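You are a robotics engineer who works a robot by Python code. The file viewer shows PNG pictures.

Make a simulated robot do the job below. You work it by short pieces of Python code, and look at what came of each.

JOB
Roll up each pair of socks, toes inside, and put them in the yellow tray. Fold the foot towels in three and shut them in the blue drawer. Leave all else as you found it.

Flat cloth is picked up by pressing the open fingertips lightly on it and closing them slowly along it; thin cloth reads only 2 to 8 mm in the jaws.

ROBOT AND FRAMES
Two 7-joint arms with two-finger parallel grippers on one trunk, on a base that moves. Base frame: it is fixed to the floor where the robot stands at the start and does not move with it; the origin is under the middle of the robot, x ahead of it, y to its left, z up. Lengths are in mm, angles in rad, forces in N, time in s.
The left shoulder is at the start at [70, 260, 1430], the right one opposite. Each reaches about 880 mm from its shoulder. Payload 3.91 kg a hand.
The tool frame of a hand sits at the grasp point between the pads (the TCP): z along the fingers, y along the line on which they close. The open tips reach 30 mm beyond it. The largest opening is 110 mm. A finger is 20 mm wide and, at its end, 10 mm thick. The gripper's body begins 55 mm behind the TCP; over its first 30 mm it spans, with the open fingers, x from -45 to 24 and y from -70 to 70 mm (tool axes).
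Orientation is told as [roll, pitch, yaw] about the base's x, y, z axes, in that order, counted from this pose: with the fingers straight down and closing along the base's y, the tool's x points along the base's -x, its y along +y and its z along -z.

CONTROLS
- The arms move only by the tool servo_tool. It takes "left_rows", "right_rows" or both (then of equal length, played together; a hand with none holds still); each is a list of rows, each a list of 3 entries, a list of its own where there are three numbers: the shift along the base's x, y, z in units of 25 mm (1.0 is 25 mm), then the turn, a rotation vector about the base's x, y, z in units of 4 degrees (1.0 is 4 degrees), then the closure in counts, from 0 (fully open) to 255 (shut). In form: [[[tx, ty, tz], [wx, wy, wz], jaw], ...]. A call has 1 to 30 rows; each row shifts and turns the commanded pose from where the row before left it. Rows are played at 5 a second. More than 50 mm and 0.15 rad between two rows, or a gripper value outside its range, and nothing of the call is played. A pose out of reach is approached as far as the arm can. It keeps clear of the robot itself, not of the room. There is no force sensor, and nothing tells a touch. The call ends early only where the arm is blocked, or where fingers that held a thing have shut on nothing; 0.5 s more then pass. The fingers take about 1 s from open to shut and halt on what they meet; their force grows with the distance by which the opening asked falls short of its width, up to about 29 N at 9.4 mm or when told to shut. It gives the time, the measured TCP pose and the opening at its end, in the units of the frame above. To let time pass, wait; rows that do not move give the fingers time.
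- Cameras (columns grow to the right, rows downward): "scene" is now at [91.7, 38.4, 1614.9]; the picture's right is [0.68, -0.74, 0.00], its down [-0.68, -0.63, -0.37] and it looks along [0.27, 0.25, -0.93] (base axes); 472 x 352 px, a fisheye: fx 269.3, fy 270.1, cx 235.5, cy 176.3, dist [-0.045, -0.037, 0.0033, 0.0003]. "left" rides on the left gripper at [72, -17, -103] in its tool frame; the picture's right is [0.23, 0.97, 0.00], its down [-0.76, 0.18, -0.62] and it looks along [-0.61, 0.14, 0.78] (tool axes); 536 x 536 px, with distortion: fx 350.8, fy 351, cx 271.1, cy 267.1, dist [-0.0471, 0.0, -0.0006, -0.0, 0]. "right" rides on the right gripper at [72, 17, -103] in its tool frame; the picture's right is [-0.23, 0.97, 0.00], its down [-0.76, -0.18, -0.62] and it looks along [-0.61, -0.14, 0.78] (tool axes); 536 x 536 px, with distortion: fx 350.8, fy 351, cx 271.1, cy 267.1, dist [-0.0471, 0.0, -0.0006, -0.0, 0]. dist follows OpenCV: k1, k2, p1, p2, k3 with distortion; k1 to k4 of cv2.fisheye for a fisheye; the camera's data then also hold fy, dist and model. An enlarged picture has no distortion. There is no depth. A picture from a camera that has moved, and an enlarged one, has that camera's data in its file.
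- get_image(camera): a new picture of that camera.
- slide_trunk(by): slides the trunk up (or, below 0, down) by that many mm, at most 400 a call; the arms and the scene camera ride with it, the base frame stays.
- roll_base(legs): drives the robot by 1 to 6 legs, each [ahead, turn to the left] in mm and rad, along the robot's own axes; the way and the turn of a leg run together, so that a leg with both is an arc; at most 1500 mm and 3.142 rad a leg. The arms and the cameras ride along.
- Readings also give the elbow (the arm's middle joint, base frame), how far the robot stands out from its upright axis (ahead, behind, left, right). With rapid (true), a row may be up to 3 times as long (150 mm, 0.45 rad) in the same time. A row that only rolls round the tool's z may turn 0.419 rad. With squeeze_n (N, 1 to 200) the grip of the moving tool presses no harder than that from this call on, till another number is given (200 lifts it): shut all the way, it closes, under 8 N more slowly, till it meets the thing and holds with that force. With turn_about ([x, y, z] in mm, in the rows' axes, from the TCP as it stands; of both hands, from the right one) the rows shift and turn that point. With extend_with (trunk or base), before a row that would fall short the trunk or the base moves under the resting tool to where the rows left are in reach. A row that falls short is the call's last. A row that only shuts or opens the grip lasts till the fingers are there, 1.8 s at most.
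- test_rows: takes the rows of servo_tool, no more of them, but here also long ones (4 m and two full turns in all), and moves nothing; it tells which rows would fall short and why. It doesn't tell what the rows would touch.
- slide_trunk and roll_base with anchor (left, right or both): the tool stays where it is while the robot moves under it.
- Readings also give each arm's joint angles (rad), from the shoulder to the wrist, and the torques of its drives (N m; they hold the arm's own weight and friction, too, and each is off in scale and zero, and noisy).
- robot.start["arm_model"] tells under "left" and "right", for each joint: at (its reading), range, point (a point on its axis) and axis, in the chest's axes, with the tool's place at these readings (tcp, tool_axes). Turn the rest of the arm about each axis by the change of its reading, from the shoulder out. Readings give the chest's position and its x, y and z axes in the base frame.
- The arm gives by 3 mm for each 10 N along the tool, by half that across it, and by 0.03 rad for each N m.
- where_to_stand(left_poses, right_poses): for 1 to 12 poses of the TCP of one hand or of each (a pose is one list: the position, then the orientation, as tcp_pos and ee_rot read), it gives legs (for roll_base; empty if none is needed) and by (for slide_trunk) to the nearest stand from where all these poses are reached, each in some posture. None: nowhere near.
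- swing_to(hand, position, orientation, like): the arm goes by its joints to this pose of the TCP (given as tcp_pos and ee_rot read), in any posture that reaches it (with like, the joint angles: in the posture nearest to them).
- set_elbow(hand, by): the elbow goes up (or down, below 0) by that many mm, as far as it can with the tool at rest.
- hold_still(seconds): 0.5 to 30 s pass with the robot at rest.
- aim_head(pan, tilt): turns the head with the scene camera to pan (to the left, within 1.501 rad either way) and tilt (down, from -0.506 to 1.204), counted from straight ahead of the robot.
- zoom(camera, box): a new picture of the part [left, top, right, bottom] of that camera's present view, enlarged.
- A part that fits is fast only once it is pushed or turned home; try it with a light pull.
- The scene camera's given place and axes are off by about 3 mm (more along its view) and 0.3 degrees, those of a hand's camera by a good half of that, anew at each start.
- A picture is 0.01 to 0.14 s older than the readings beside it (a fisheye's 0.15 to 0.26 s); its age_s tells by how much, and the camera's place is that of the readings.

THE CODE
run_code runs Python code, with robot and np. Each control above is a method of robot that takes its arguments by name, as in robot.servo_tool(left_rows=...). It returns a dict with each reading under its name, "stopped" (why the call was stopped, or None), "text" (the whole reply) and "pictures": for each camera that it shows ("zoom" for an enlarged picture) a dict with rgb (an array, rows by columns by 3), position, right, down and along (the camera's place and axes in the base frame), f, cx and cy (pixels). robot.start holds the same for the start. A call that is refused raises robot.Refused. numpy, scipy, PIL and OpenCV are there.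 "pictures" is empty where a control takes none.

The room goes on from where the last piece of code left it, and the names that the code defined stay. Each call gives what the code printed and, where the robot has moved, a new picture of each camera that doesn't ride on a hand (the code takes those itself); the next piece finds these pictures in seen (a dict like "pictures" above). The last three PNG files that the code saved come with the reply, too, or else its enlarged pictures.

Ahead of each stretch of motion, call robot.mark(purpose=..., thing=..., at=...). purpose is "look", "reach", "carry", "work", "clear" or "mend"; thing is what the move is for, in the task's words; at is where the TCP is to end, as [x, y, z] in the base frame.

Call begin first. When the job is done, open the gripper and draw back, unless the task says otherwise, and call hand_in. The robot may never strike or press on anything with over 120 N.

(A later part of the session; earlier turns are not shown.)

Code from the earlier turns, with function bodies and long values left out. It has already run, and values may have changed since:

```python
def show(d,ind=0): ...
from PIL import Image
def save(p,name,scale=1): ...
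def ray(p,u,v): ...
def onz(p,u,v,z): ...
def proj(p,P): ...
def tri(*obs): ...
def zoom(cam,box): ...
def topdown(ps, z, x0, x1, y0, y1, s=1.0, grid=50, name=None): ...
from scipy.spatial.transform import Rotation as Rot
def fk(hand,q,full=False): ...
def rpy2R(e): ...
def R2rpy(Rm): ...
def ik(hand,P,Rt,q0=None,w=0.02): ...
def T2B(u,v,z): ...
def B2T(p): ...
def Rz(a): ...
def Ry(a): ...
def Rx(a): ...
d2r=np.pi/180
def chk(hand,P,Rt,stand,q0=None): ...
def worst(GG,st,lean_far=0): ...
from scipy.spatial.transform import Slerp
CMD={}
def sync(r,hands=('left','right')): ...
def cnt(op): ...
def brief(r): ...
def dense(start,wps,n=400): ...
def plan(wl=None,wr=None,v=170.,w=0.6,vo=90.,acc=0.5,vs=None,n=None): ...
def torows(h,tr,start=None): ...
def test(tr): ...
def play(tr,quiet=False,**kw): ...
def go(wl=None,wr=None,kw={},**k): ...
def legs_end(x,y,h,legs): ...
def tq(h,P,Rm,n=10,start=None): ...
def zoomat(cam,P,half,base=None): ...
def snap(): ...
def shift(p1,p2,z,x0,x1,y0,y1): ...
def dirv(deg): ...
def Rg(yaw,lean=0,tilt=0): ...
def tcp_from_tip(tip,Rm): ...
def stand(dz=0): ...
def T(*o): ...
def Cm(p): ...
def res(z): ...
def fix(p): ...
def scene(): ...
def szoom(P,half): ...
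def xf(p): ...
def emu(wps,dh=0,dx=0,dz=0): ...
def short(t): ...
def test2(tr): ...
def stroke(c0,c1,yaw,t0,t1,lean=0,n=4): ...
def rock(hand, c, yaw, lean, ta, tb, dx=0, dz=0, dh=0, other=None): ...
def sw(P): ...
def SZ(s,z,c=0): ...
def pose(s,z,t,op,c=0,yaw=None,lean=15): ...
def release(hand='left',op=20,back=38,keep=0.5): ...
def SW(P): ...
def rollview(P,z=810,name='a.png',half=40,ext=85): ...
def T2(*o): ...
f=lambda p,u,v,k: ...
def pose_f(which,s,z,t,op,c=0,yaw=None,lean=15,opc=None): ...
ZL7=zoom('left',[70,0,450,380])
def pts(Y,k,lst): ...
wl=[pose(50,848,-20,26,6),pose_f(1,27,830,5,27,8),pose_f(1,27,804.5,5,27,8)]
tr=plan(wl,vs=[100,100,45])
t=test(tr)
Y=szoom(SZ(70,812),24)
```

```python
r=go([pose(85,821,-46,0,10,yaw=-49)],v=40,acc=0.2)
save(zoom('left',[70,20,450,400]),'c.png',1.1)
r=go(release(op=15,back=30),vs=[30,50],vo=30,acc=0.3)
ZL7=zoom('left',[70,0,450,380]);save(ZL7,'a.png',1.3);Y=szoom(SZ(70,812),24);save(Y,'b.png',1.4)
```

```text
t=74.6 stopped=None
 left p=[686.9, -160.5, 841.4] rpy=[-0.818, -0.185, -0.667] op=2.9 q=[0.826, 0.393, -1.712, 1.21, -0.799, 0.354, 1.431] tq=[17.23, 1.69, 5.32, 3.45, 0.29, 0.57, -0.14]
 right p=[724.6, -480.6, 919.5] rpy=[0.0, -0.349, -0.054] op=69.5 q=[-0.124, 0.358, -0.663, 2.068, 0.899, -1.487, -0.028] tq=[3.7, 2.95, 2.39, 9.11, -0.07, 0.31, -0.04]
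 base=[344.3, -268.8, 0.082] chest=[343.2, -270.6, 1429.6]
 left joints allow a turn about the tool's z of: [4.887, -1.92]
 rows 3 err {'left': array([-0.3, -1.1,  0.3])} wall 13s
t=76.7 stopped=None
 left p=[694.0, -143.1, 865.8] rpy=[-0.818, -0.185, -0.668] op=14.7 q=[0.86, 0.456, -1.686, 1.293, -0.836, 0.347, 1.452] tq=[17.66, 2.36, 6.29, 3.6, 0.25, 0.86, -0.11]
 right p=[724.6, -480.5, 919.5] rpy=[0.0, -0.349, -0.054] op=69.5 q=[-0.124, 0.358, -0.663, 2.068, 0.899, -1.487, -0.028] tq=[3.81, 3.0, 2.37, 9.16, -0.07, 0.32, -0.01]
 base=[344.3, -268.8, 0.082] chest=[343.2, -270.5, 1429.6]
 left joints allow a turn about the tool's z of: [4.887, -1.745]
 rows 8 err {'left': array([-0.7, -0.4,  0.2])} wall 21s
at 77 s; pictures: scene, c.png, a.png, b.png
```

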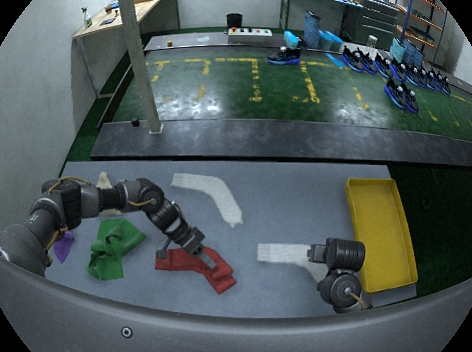

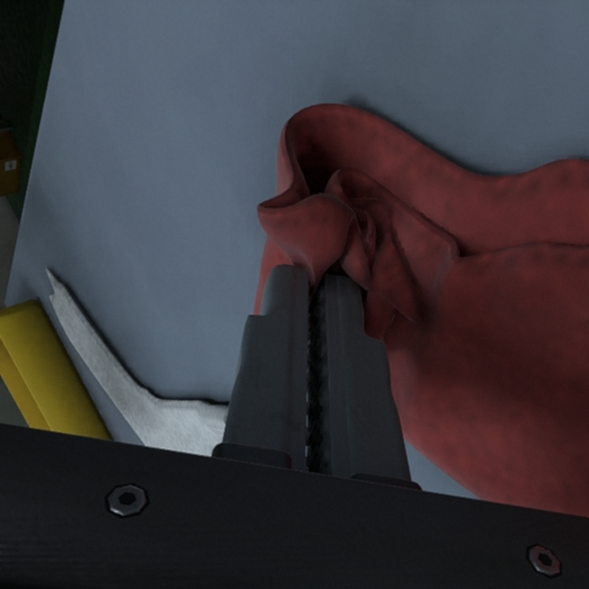

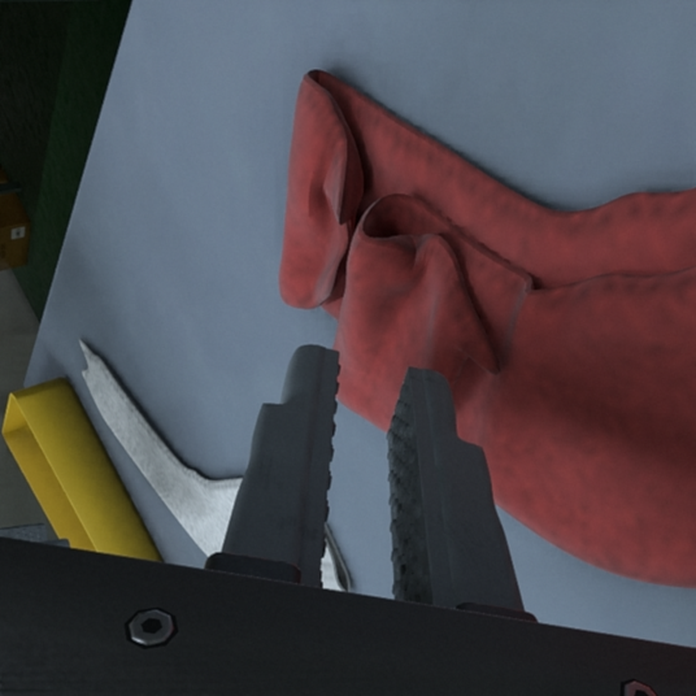

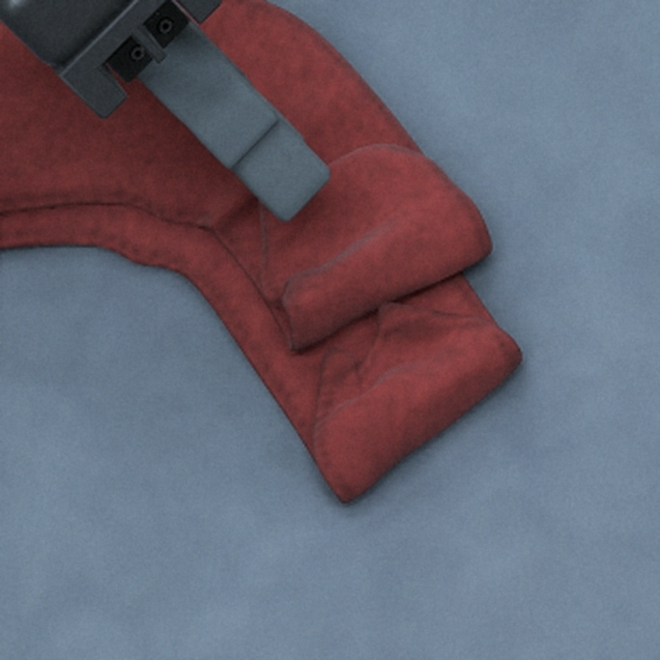

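```python
pts(Y,1.4,[('lo rear in',(344,501),805),('lo rear out',(522,358),805),('lo flap tip',(388,305),812),('up rear in',(294,351),810),('up rear out',(492,252),810),('up front',(365,148),812),('inner kink',(182,273),802),('inner corner2',(88,246),802)])
def hold_pose(s,z,c,yaw,lean,op=0,roll=0):
    Rm=Rg(yaw,lean,0)@Rz(roll*d2r);return (tcp_from_tip(SZ(s,z,c),Rm),Rm,op)
for yaw,lean,roll in[(126,45,0),(110,45,0),(100,45,0),(110,45,180),(100,40,90),(100,40,-90),(90,45,0)]:
    hp=hold_pose(72,816,38,yaw,lean,0,roll);hp0=hold_pose(72,870,75,yaw,lean,0,roll)
    mid=(np.array([760,-380,930.]),Slerp([0,1],Rot.from_matrix([CMD['right'][1],hp[1]]))(0.5).as_matrix(),30)
    wl=[pose(90,835,-46,0,3,yaw=-50),pose(82,823,-46,0,3,yaw=-50),pose(80,821,-46,0,3,yaw=-50),pose(100,845,-46,0,3,yaw=-50),pose(70,850,-10,25,3,yaw=-50),pose(55,808,8,25,3,yaw=-50)]
    print(yaw,lean,roll,test2(plan(wl,[mid,hp0,hp,hp,hp,hp])))
```

```text
lo rear in [ 16.4 -25.  805. ]; lo rear out [ 26.8  43.2 805. ]; lo flap tip [ 59.8  12.5 812. ]; up rear in [ 62.  -19.8 810. ]; up rear out [ 58.9  49.6 810. ]; up front [107.7  28.2 812. ]; inner kink [102.9 -41.1 802. ]; inner corner2 [125.4 -64.7 802. ]; 
126 45 0 row 2, 3, 4, 5, 6, 7, 8, 9, 10, 11, 12, 13, 14, 15, 16, 17 (row 2: the arm would meet the robot's body; short by 4.0 mm and 0.035 
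110 45 0 row 5, 6, 7, 8, 9, 10, 11, 12 (row 5: the arm would meet the robot's body; short by 13.0 mm and 0.122 rad; another posture of the 
100 45 0 OK
110 45 180 row 11, 12, 13, 14, 15, 16, 17 (row 11: the arm would meet the robot's body; short by 6.0 mm and 0.035 rad; another posture of the
100 40 90 row 7, 8, 9, 10, 11 (row 7: the arm would meet the robot's body; short by 37.0 mm and 0.105 rad; another posture of the arm reache
100 40 -90 row 7, 8, 9, 10, 11, 12, 13, 14, 15, 16, 17, 18, 19, 20 (row 7: joint 6 at its end (1 is at the shoulder); short by 3.0 mm and 0.0
90 45 0 OK
at 77 s; pictures: scene
```

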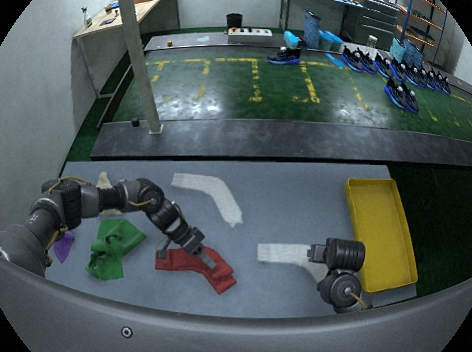

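```python
hp0=hold_pose(66,866,85,100,45)
def midR(Ra,Rb,f): return Slerp([0,1],Rot.from_matrix([Ra,Rb]))(f).as_matrix()
wl=[pose(70,850,-22,26,4,yaw=-48),pose_f(1,43,832,5,30,3,yaw=-46),pose_f(1,43,804.5,5,30,3,yaw=-46)]
wr=[(np.array([755,-400,925.]),midR(CMD['right'][1],hp0[1],.45),35),(hp0[0]+[8,-20,12],midR(CMD['right'][1],hp0[1],.88),5),hp0]
tr=plan(wl,wr,vs=[150,150,45],w=0.7);t=test(tr)
if 'every row' in t['text']:
    robot.mark(purpose='work',thing='red socks: roll from the toes, right hand ready to hold',at=list(map(float,wl[-1][0])))
    play(tr,quiet=True)
    r=go([pose_f(1,43,804.7,9,16,3,yaw=-46),pose_f(1,43,805,14,5,3,yaw=-46,opc=0)],vo=30,acc=0.2)
    save(zoom('left',[110,70,410,370]),'a.png',1.2);save(zoom('right',[100,20,450,370]),'b.png',1.4)
```

```text
18 rows; test: every row is in reach
 rows 18 err {'left': array([-0.2, -0.4,  1.9]), 'right': array([-0.3, -0.7,  0.3])} wall 16s
t=84.8 stopped=None
 left p=[625.0, -200.3, 833.6] rpy=[0.25, -0.255, -0.871] op=5.2 q=[0.716, 0.183, -1.901, 1.709, -0.922, -1.232, 1.908] tq=[11.79, -1.53, 4.07, 4.3, 0.31, -0.19, -0.17]
 right p=[708.5, -272.6, 887.6] rpy=[-0.002, -0.787, 1.745] op=0.0 q=[0.255, 0.295, -0.621, 1.515, -1.194, -0.429, 0.182] tq=[8.38, 0.92, 4.1, 8.07, 0.19, 0.62, -0.06]
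 base=[344.3, -268.8, 0.082] chest=[343.0, -270.9, 1429.1]
 left joints allow a turn about the tool's z of: [5.585, -4.189]
 rows 6 err {'left': array([-1.3, -1.3,  1.1])} wall 16s
at 85 s; pictures: scene, a.png, b.png
```

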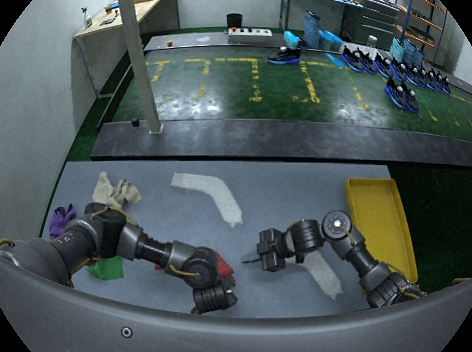

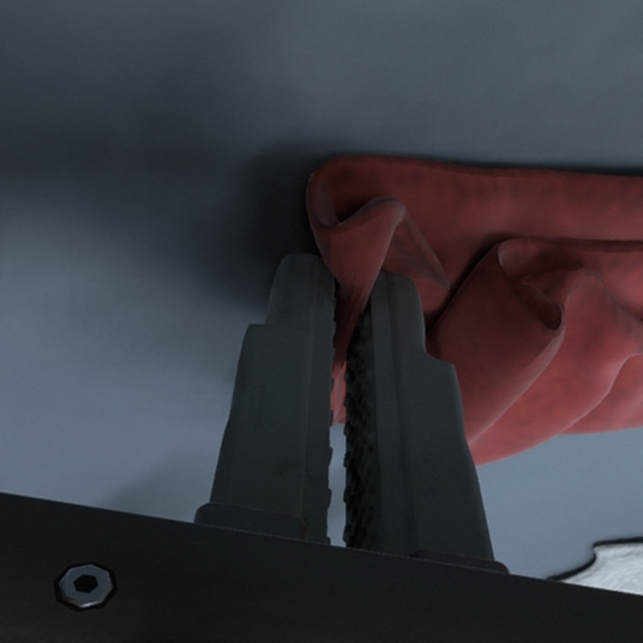

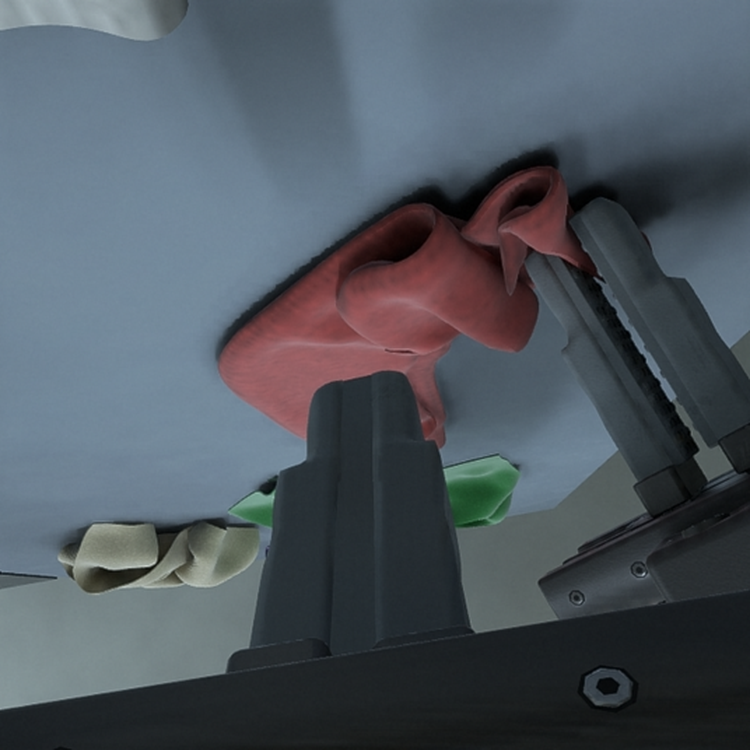

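```python
def side(name='b.png',box=[90,10,450,370],k=1.4):
    p=zoom('right',box);im=Image.fromarray(p['rgb'][::-1,::-1]);im.resize((int(im.width*k),int(im.height*k)),Image.LANCZOS).save(name);return p
r=go([pose(47,822,3,0,3,yaw=-46),pose(66,838,-22,0,3,yaw=-46),pose(86,834,-38,0,3,yaw=-46),pose(98,821,-46,0,3,yaw=-46)],v=55,acc=0.3)
ZL7=zoom('left',[70,20,450,400]);save(ZL7,'a.png',1.2);ZR7=side();Y=szoom(SZ(90,812),24);save(Y,'c.png',1.3)
```

```text
t=87.6 stopped=None
 left p=[692.0, -146.0, 841.6] rpy=[-0.82, -0.181, -0.611] op=3.6 q=[0.829, 0.435, -1.724, 1.232, -0.75, 0.363, 1.473] tq=[16.65, 2.23, 5.36, 3.43, 0.33, 0.52, -0.13]
 right p=[708.7, -272.3, 887.4] rpy=[-0.002, -0.785, 1.745] op=0.0 q=[0.255, 0.295, -0.621, 1.515, -1.194, -0.429, 0.18] tq=[8.35, 0.44, 4.19, 7.84, 0.15, 0.62, -0.06]
 base=[344.3, -268.8, 0.082] chest=[343.3, -270.5, 1429.4]
 left joints allow a turn about the tool's z of: [4.887, -1.92]
 rows 12 err {'left': array([-0.6, -0.4,  0.5])} wall 33s
at 88 s; pictures: scene, a.png, b.png, c.png
```

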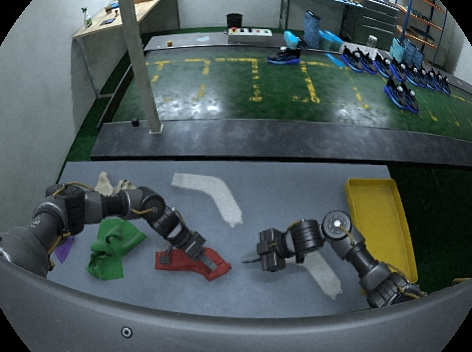

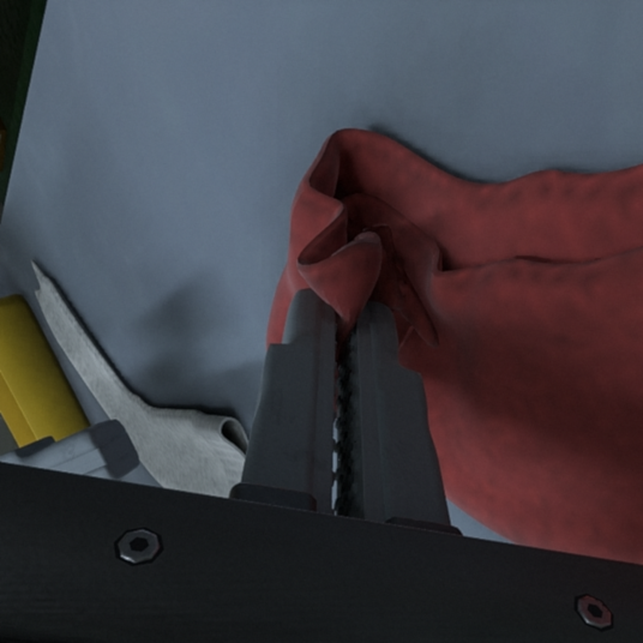

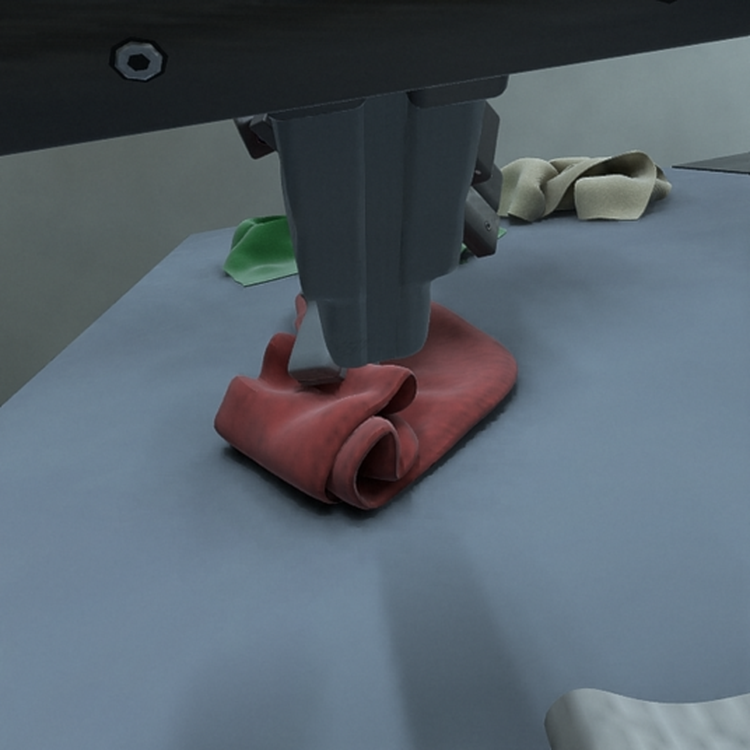

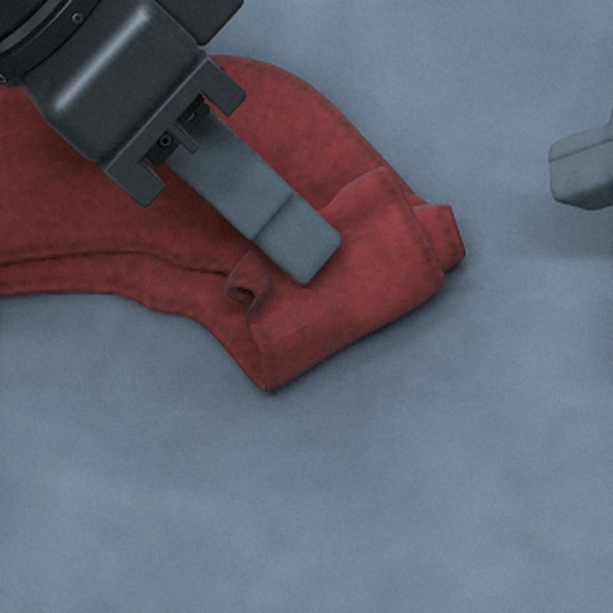

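```python
pts(Y,1.3,[('rear in',(268,390),808),('rear out',(443,285),815),('flap out front',(385,168),828),('flap in front',(240,255),822),('upper out',(458,235),815)])
hp=hold_pose(93,820,29,100,45)
tr=plan(None,[hold_pose(90,850,45,100,45),hold_pose(93,832,32,100,45),hp],vs=[90,60,35]);t=test(tr)
if 'every row' in t['text']:
    play(tr,quiet=True)
    r=go(release(op=15,back=32),vs=[30,50],vo=30,acc=0.3)
    ZL7=zoom('left',[70,20,450,400]);save(ZL7,'a.png',1.2);ZR7=side();Y=szoom(SZ(90,812),24);save(Y,'c.png',1.3)
```

```text
rear in [ 66.7 -29.7 808. ]; rear out [ 67.3  38.2 815. ]; flap out front [109.2  37.4 828. ]; flap in front [108.  -19.7 822. ]; upper out [ 79.9  50.7 815. ]; 
9 rows; test: every row is in reach
 rows 9 err {'right': array([-0. , -0.8,  0.2])} wall 30s
t=92.3 stopped=None
 left p=[699.8, -127.1, 866.7] rpy=[-0.817, -0.18, -0.611] op=15.3 q=[0.88, 0.497, -1.731, 1.318, -0.764, 0.368, 1.508] tq=[18.04, 3.01, 6.43, 3.93, 0.28, 0.69, -0.08]
 right p=[698.0, -211.1, 841.4] rpy=[-0.002, -0.787, 1.745] op=0.0 q=[0.264, 0.159, -0.714, 1.283, -1.011, -0.442, 0.0] tq=[8.15, -2.61, 3.08, 8.56, -0.09, 0.57, -0.03]
 base=[344.3, -268.8, 0.082] chest=[343.4, -270.5, 1430.0]
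 left joints allow a turn about the tool's z of: [4.887, -1.745]
 rows 8 err {'left': array([-0.2, -0.2, -0. ])} wall 29s
at 92 s; pictures: scene, a.png, b.png, c.png
```

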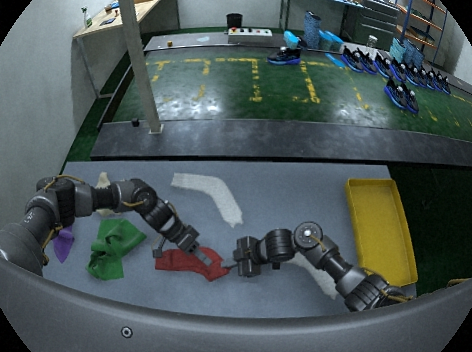

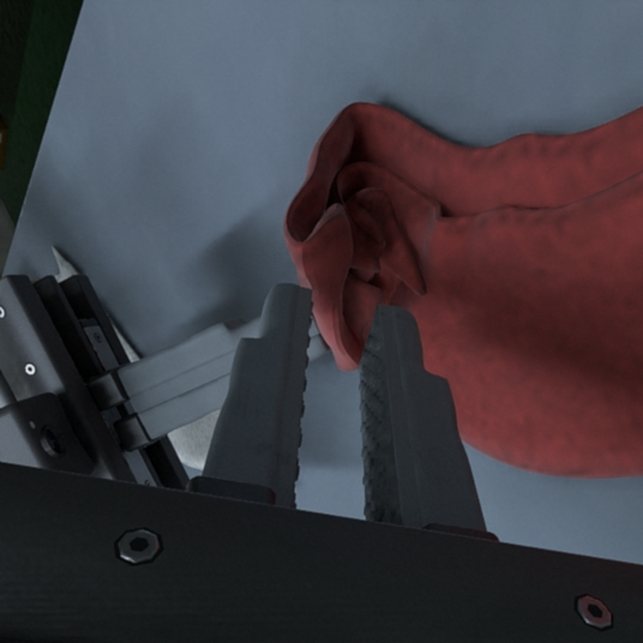

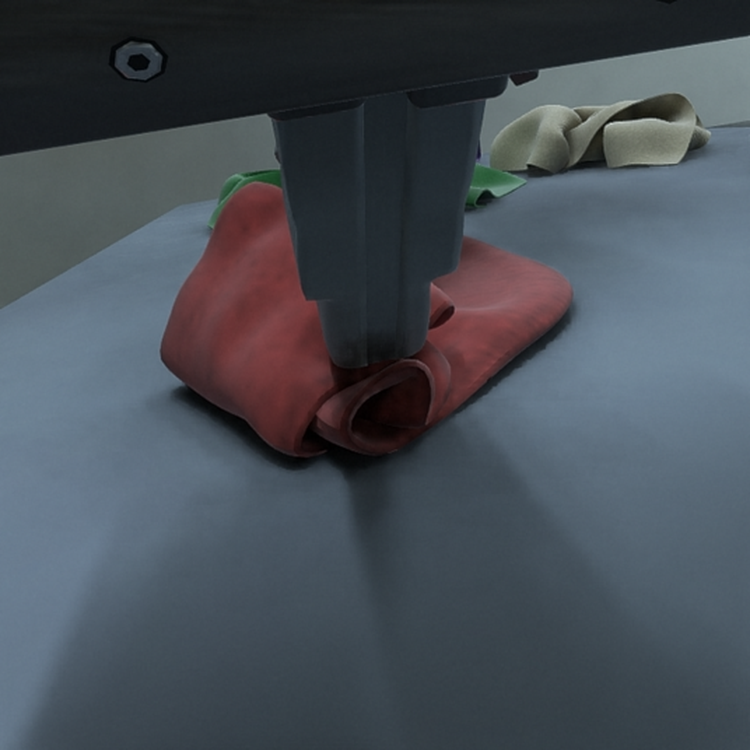

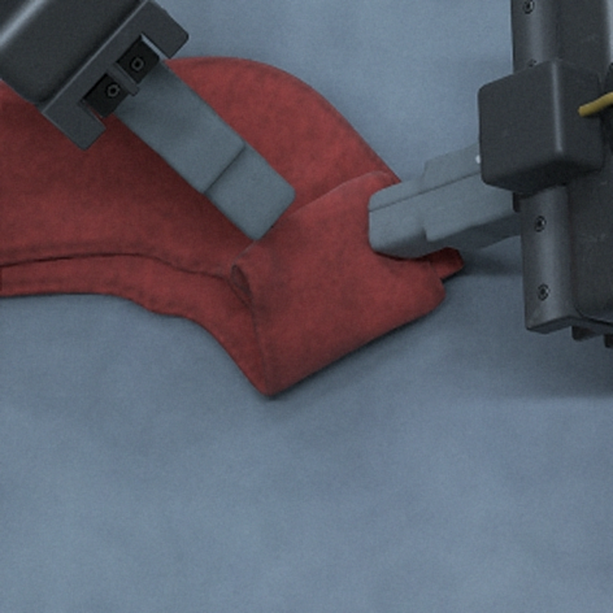

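```python
def bite(s_front,t,op,c,yaw,opc=None,dz=0,lean=15):
    """rear fingertip just on the table, front pad at s_front"""
    zr=802.3+0.15*t+dz;return pose_f(1,s_front,zr+op*np.sin(t*d2r),t,op,c,yaw=yaw,opc=opc,lean=lean)
wl=[pose(100,868,-25,30,0,yaw=-50),pose_f(1,76,862,12,36,0,yaw=-54),pose_f(1,86,830,12,38,0,yaw=-54),bite(95,9,38,0,-54)]
tr=plan(wl,vs=[100,100,70,40]);t=test(tr)
if 'every row' in t['text']:
    play(tr,quiet=True)
    save(zoom('left',[90,50,430,390]),'c.png',1.1)
    r=go([bite(95,14,24,0,-54),bite(95,24,12,0,-54),bite(95,26,8,0,-54,opc=0)],vo=30,acc=0.2)
    ZL7=zoom('left',[90,50,430,390]);save(ZL7,'a.png',1.2);ZR7=side(box=[120,10,500,390])
```

```text
17 rows; test: every row is in reach
 rows 17 err {'left': array([-1.8, -1.9,  3.3])} wall 54s
t=97.8 stopped=None
 left p=[659.7, -168.6, 835.0] rpy=[0.469, -0.239, -1.065] op=3.8 q=[0.822, 0.169, -2.091, 1.698, -0.792, -1.326, 1.784] tq=[12.84, -1.4, 4.16, 3.37, 0.26, -0.3, -0.15]
 right p=[697.6, -211.3, 841.6] rpy=[-0.002, -0.787, 1.745] op=0.0 q=[0.264, 0.159, -0.714, 1.285, -1.011, -0.442, 0.002] tq=[8.14, -2.51, 2.94, 8.35, -0.08, 0.57, -0.06]
 base=[344.3, -268.8, 0.082] chest=[342.7, -270.9, 1429.7]
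 left joints allow a turn about the tool's z of: [5.585, -4.363]
 rows 8 err {'left': array([-1.4, -0.3,  1. ])} wall 48s
at 98 s; pictures: scene, c.png, a.png, b.png
```

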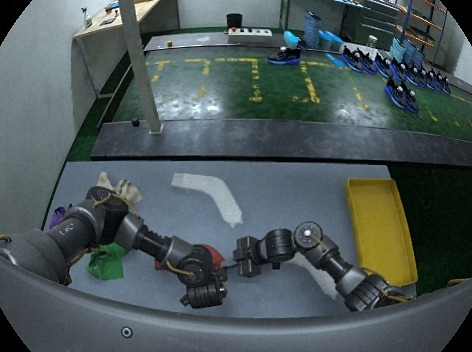

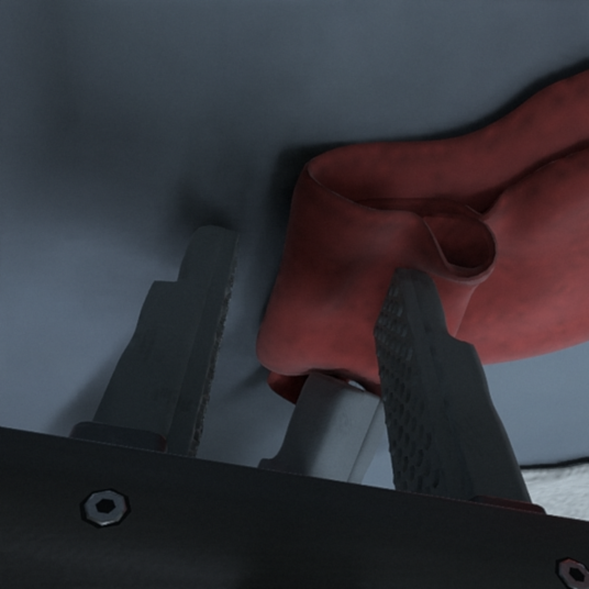

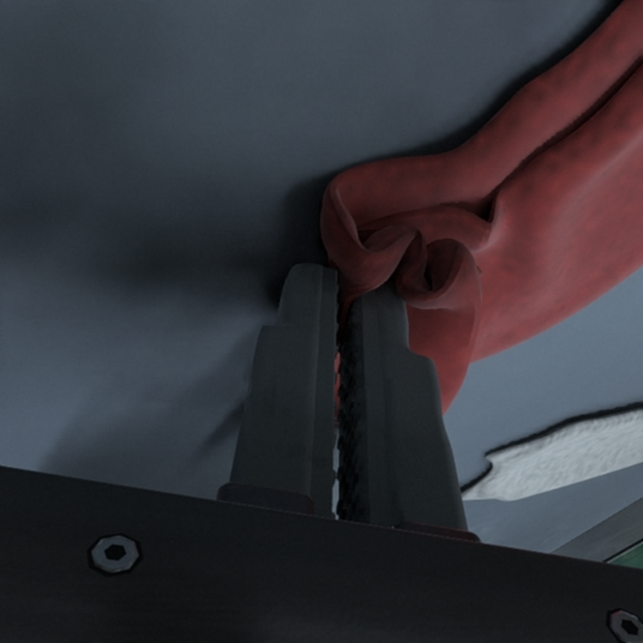

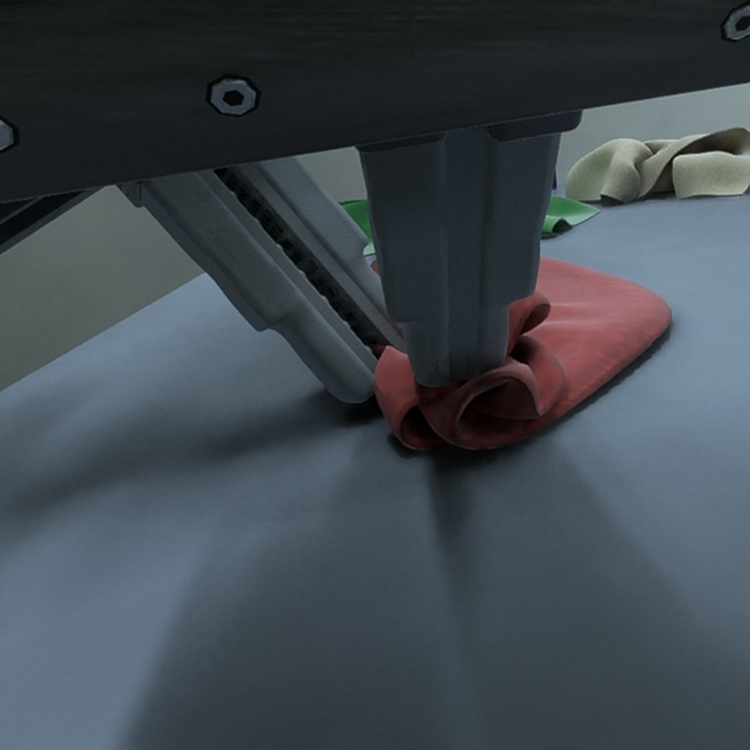

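```python
hp0=hold_pose(100,866,85,100,45)
r=go([CMD['left'],pose(100,825,12,0,-2,yaw=-50),pose(122,846,-12,0,-14,yaw=-32)],[hold_pose(93,840,42,100,45),hold_pose(96,856,66,100,45),hp0],v=65,acc=0.3)
ZL7=zoom('left',[70,20,450,400]);save(ZL7,'a.png',1.2);ZR7=side();Y=szoom(SZ(120,812),28);save(Y,'c.png',1.2)
```

```text
t=100.3 stopped=None
 left p=[688.9, -129.0, 874.6] rpy=[-0.213, -0.258, -0.503] op=3.4 q=[0.897, 0.531, -1.819, 1.813, -0.679, -0.618, 1.885] tq=[15.04, 1.02, 6.03, 4.48, 0.77, 0.01, -0.19]
 right p=[736.0, -252.4, 886.8] rpy=[-0.002, -0.787, 1.745] op=0.0 q=[0.325, 0.232, -0.623, 1.393, -1.194, -0.429, 0.145] tq=[9.14, -0.68, 4.03, 8.23, 0.17, 0.56, -0.03]
 base=[344.3, -268.8, 0.082] chest=[343.5, -270.7, 1429.7]
 left joints allow a turn about the tool's z of: [5.236, -1.222] | right joints allow a turn about the tool's z of: [2.967, -4.014]
 rows 10 err {'left': array([-0.1, -0.4,  0.3]), 'right': array([-0.5, -0.7, -0.4])} wall 54s
at 100 s; pictures: scene, a.png, b.png, c.png
```

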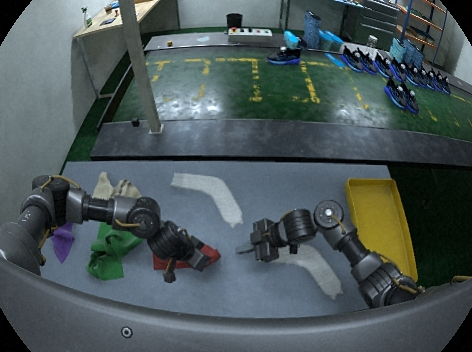

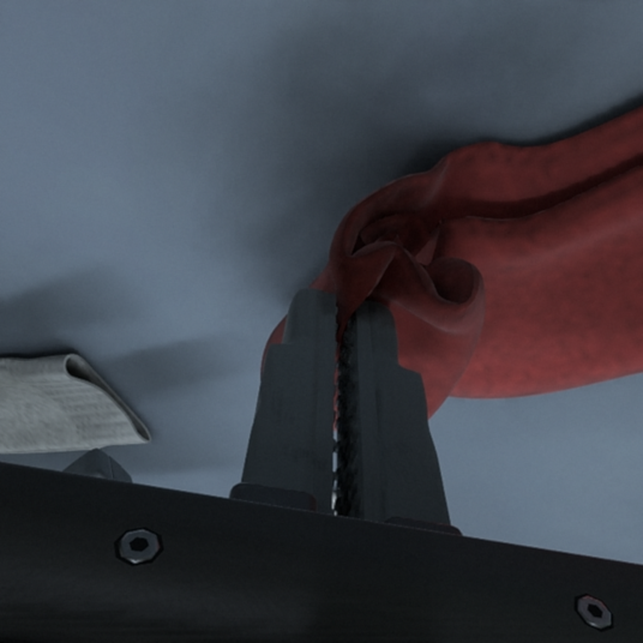

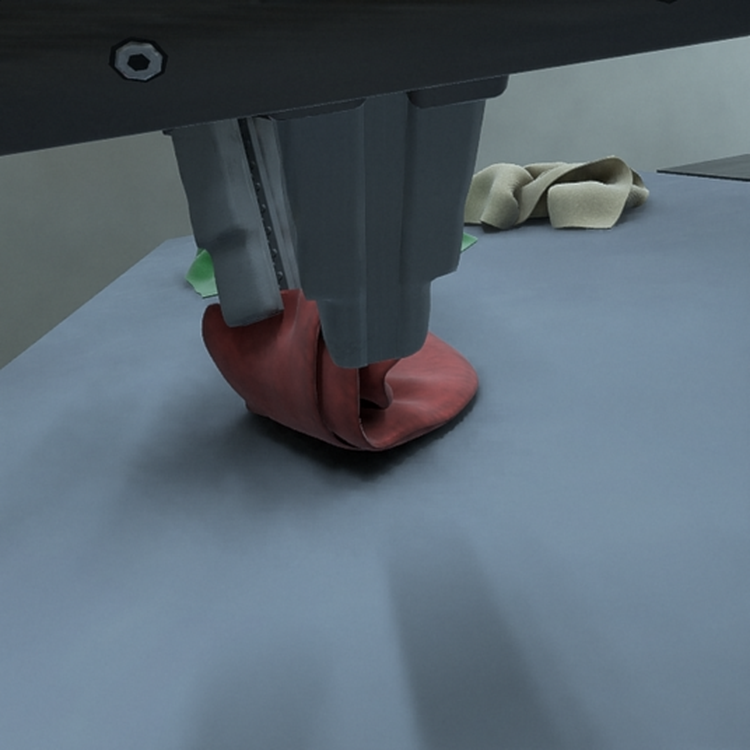

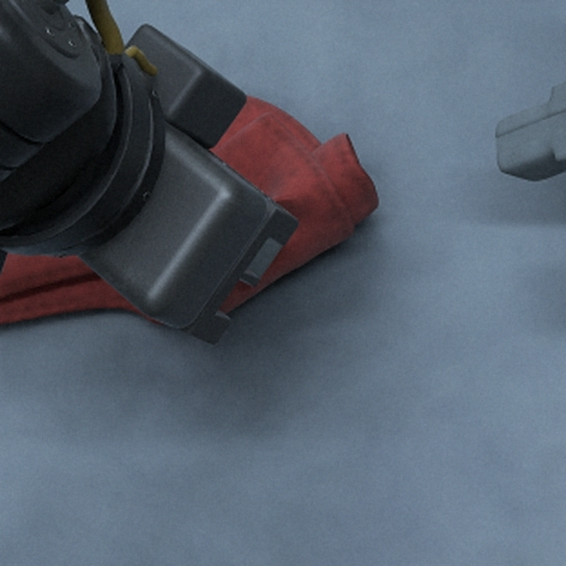

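```python
r=go([pose(132,842,-35,0,-19,yaw=-22),pose(143,833,-44,0,-25,yaw=-10),pose(162,825,-44,0,-39,yaw=2)],v=50,w=0.5,acc=0.3)
ZL7=zoom('left',[70,20,450,400]);save(ZL7,'a.png',1.2);ZR7=side();Y=szoom(SZ(140,812,-20),28);save(Y,'c.png',1.3)
```

```text
t=103.0 stopped=None
 left p=[700.8, -74.7, 845.1] rpy=[-0.784, -0.185, 0.222] op=3.4 q=[0.56, 0.778, -1.595, 1.616, -0.154, -0.073, 1.939] tq=[11.63, 6.49, 5.4, 4.52, 1.07, 0.5, -0.02]
 right p=[736.0, -252.1, 886.7] rpy=[-0.002, -0.785, 1.745] op=0.0 q=[0.325, 0.234, -0.623, 1.395, -1.196, -0.429, 0.147] tq=[9.09, -0.64, 4.01, 8.38, 0.08, 0.57, -0.03]
 base=[344.3, -268.8, 0.082] chest=[343.4, -270.4, 1429.2]
 left joints allow a turn about the tool's z of: [5.236, -1.222]
 rows 11 err {'left': array([-0.8, -0.5, -0.7])} wall 61s
at 103 s; pictures: scene, a.png, b.png, c.png
```

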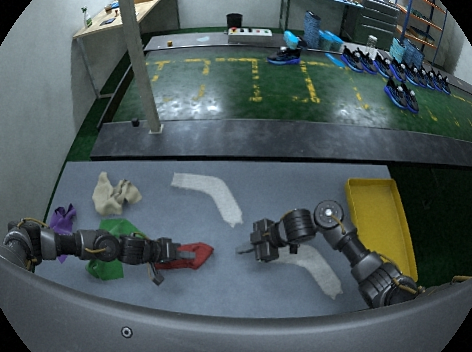

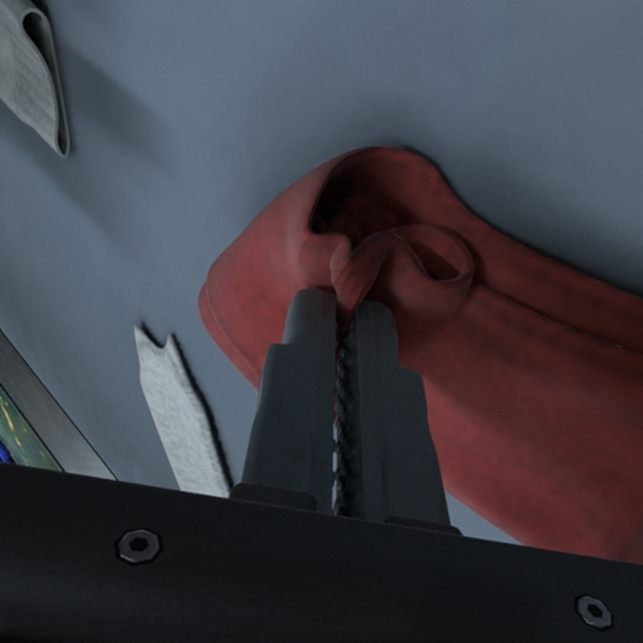

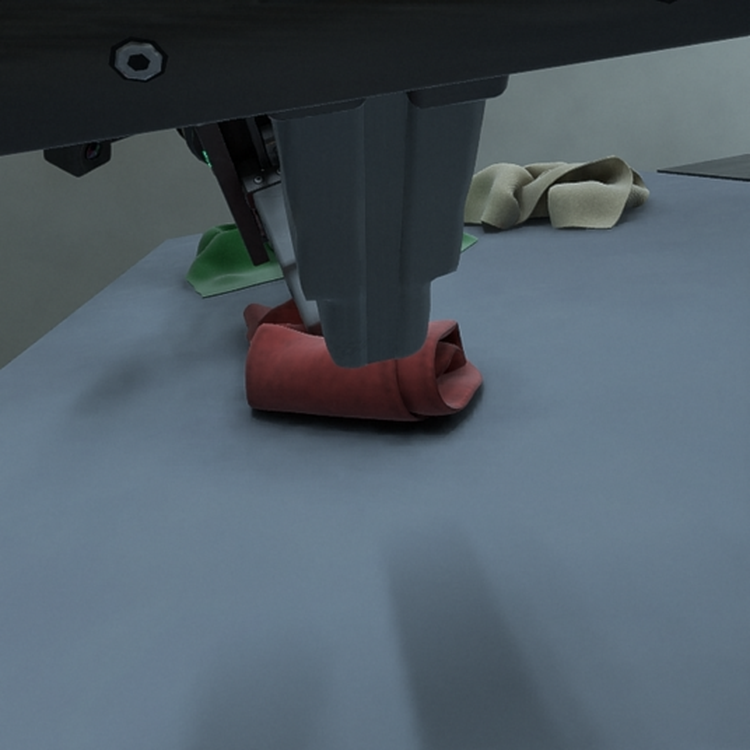

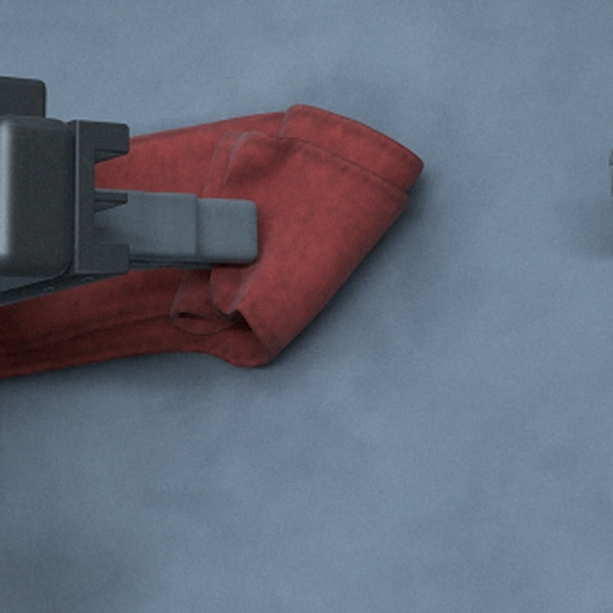

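```python
O=SZ(162,0,-39);YW=9;g=dirv(YW+90);w=dirv(YW);print(O)
r=go([pose(20,826,-44,0,0,yaw=7)],v=35,acc=0.2)
ZL7=zoom('left',[70,20,450,400]);save(ZL7,'a.png',1.2);Y=szoom(SZ(10,812,0),28);save(Y,'c.png',1.3)
```

```text
[710.1  -94.06   0.  ]
t=104.7 stopped=None
 left p=[696.6, -55.8, 846.8] rpy=[-0.784, -0.185, 0.304] op=3.4 q=[0.534, 0.82, -1.602, 1.644, -0.08, -0.096, 1.969] tq=[11.0, 7.52, 4.89, 4.38, 0.94, 0.64, -0.12]
 right p=[735.8, -252.1, 886.8] rpy=[-0.002, -0.785, 1.745] op=0.0 q=[0.325, 0.232, -0.623, 1.391, -1.194, -0.429, 0.143] tq=[9.14, -0.7, 4.14, 8.55, 0.14, 0.57, -0.04]
 base=[344.3, -268.8, 0.082] chest=[343.2, -270.3, 1430.0]
 left joints allow a turn about the tool's z of: [5.236, -1.222]
 rows 4 err {'left': array([-0.2, -0.5, -0. ])} wall 37s
at 105 s; pictures: scene, a.png, c.png
```

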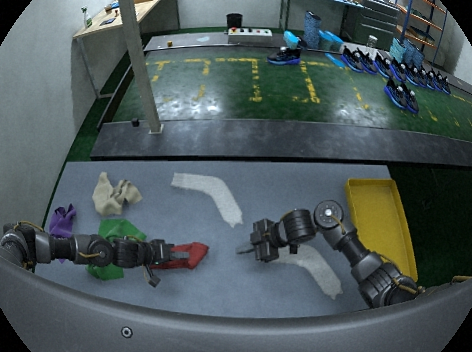

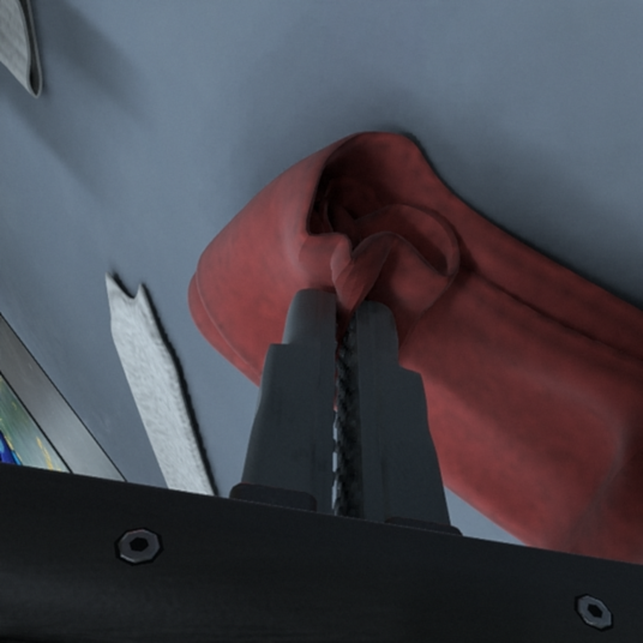

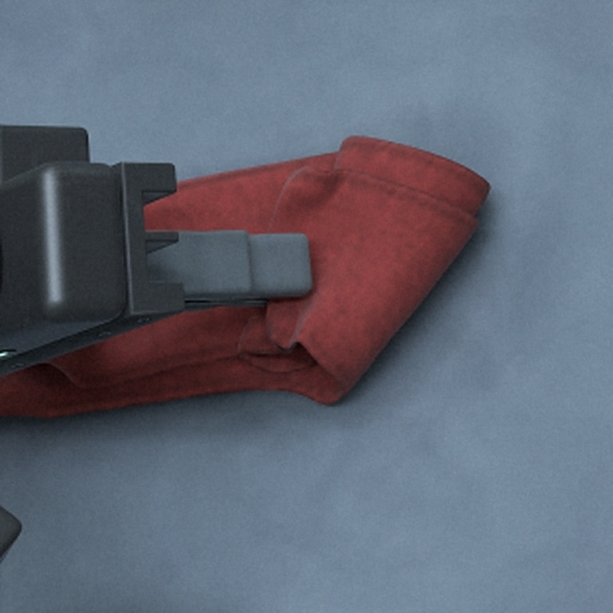

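```python
r=go(release(op=15,back=32),vs=[30,50],vo=25,acc=0.3)
ZL7=zoom('left',[70,0,450,380]);save(ZL7,'a.png',1.3);ZR7=side(k=1.1);Y=szoom(SZ(20,812,0),28);save(Y,'c.png',1.4)
```

```text
t=106.7 stopped=None
 left p=[686.3, -39.4, 873.3] rpy=[-0.784, -0.185, 0.302] op=15.3 q=[0.538, 0.904, -1.588, 1.752, -0.099, -0.119, 1.974] tq=[11.13, 7.61, 5.4, 4.59, 0.96, 0.63, -0.05]
 right p=[735.8, -252.1, 886.8] rpy=[-0.002, -0.785, 1.745] op=0.0 q=[0.325, 0.232, -0.623, 1.391, -1.194, -0.429, 0.143] tq=[9.23, -0.54, 4.07, 8.44, 0.12, 0.57, -0.03]
 base=[344.3, -268.8, 0.082] chest=[343.2, -270.3, 1430.0]
 left joints allow a turn about the tool's z of: [5.236, -1.047]
 rows 8 err {'left': array([-0.2, -0.3,  0.2])} wall 41s
at 107 s; pictures: scene, a.png, b.png, c.png
```

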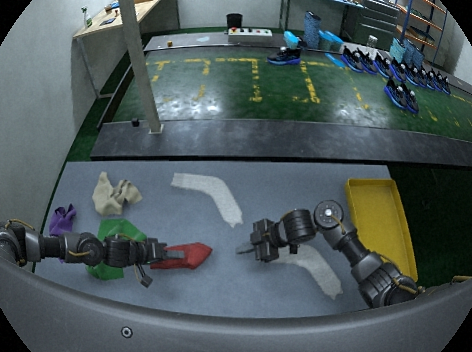

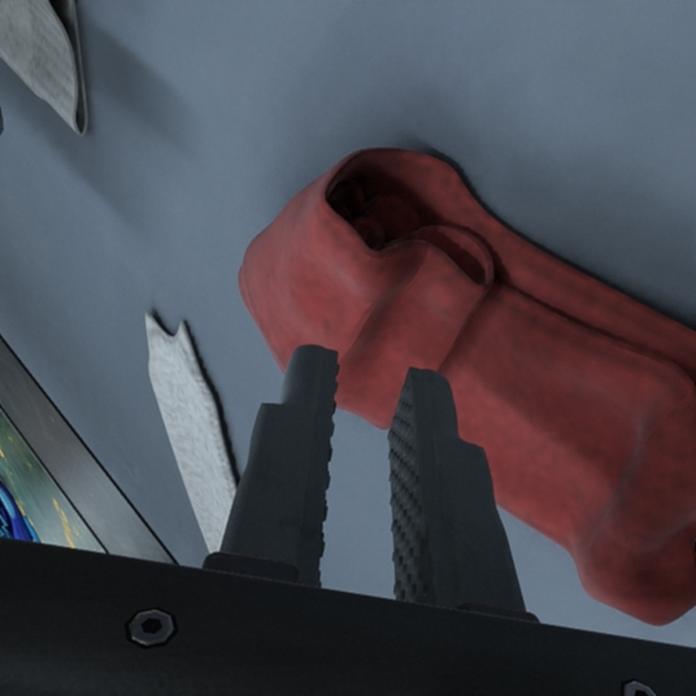

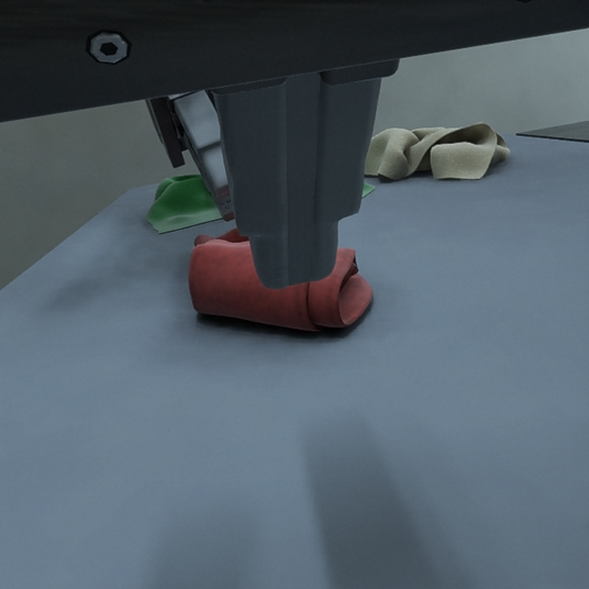

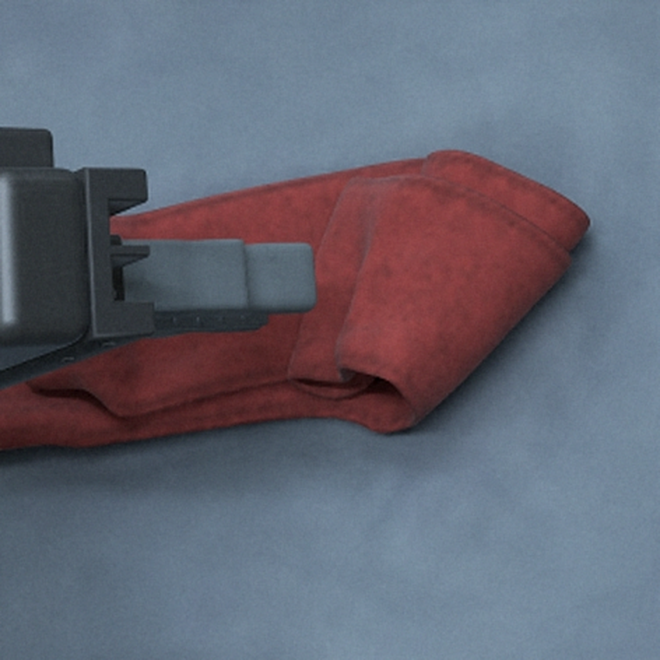

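```python
pts(Y,1.4,[('rear in',(415,425),812),('rear out lower',(572,255),815),('rear out upper',(590,222),812),('dbl front in',(290,380),812),('dbl front out',(348,180),816),('crest in',(338,365),828),('crest out',(385,185),826),('upper front out',(430,155),822),('leg outer',(150,212),808),('leg inner lower',(100,442),803),('leg inner upper',(120,415),810)])
for nm,a_,b_ in[('crest in',(340,366),(384,250)),('dbl front in',(291,380),(492,283)),('top rear in',(405,400),(330,195))]:
    X,e=tri(f(Y,*a_,1.4),f(ZL7,*b_,1.3));print(nm,SW(X),e)
print('cuff',SW([680,35,805]))
L8=robot.get_image(camera='left')['pictures']['left'];save(L8,'a.png',1.3)
```

```text
rear in [ -5.  -41.2 812. ]; rear out lower [-54.5  12.4 815. ]; rear out upper [-60.1  24.7 812. ]; dbl front in [ 36.9 -25.8 812. ]; dbl front out [ 22.7  40.  816. ]; crest in [ 18.8 -26.1 828. ]; crest out [  8.3  34.2 826. ]; upper front out [ -5.6  45.9 822. ]; leg outer [ 91.1  33.4 808. ]; leg inner lower [ 98.9 -41.6 803. ]; leg inner upper [ 91.7 -35.1 810. ]; 
crest in [ 17.  -28.4 833.6] [0.3, 0.3]
dbl front in [ 36.8 -25.5 812.2] [0.3, 0.3]
top rear in [ -3.3 -36.3 834.7] [3.4, 3.4]
cuff [132.2  -9.5 805. ]
at 107 s; pictures: a.png
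```

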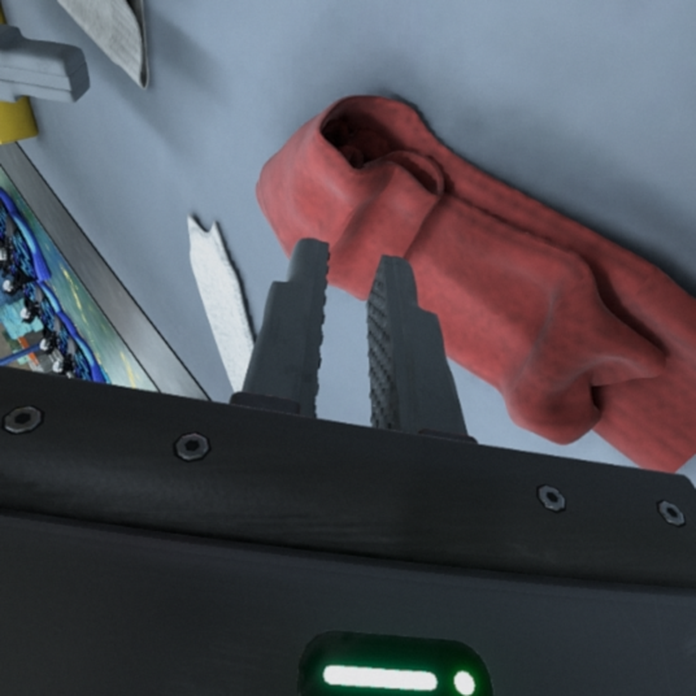

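```python
wl=[pose(32,862,-20,26,0,yaw=5),pose(13,848,0,28,0,yaw=3),pose(12,813,0,28,0,yaw=3)]
tr=plan(wl,vs=[100,100,45]);t=test(tr)
if 'every row' in t['text']:
    play(tr,quiet=True)
    r=go([pose(13,813,0,0,0,yaw=3)],vo=35,acc=0.2)
    save(zoom('left',[90,50,430,390]),'c.png',1.1)
    r=go([pose(13,832,-12,0,0,yaw=4),pose(22,846,-44,0,0,yaw=7)],v=55,acc=0.3)
    ZL7=zoom('left',[70,20,450,400]);save(ZL7,'a.png',1.2)
```

```text
13 rows; test: every row is in reach
 rows 13 err {'left': array([-1.1, -0.6,  1.3])} wall 24s
t=116.2 stopped=None
 left p=[699.4, -83.4, 842.9] rpy=[-0.003, -0.267, 0.051] op=5.7 q=[0.775, 0.478, -1.712, 1.726, -0.88, -0.988, 2.473] tq=[13.84, 2.19, 4.81, 3.74, 0.17, -0.2, -0.14]
 right p=[735.7, -252.3, 886.9] rpy=[-0.002, -0.787, 1.745] op=0.0 q=[0.325, 0.232, -0.623, 1.395, -1.194, -0.429, 0.145] tq=[9.44, -0.38, 4.09, 8.32, 0.13, 0.6, -0.03]
 base=[344.3, -268.8, 0.082] chest=[343.0, -270.7, 1429.4]
 left joints allow a turn about the tool's z of: [5.934, -3.491]
 rows 5 err {'left': array([-0.9, -1.8,  0.9])} wall 153s
t=118.3 stopped=None
 left p=[696.1, -53.5, 867.0] rpy=[-0.782, -0.19, 0.309] op=5.0 q=[0.593, 0.859, -1.67, 1.723, -0.051, -0.14, 2.005] tq=[10.64, 8.25, 5.2, 5.58, 1.16, 0.53, -0.12]
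 right p=[736.2, -252.0, 886.9] rpy=[-0.002, -0.785, 1.745] op=0.0 q=[0.326, 0.232, -0.623, 1.391, -1.194, -0.429, 0.143] tq=[9.28, -0.56, 4.12, 8.32, 0.12, 0.62, -0.06]
 base=[344.3, -268.8, 0.082] chest=[343.5, -270.4, 1430.0]
 left joints allow a turn about the tool's z of: [5.236, -1.047]
 rows 8 err {'left': array([-0.4, -0.2,  0.2])} wall 46s
at 118 s; pictures: scene, c.png, a.png
```

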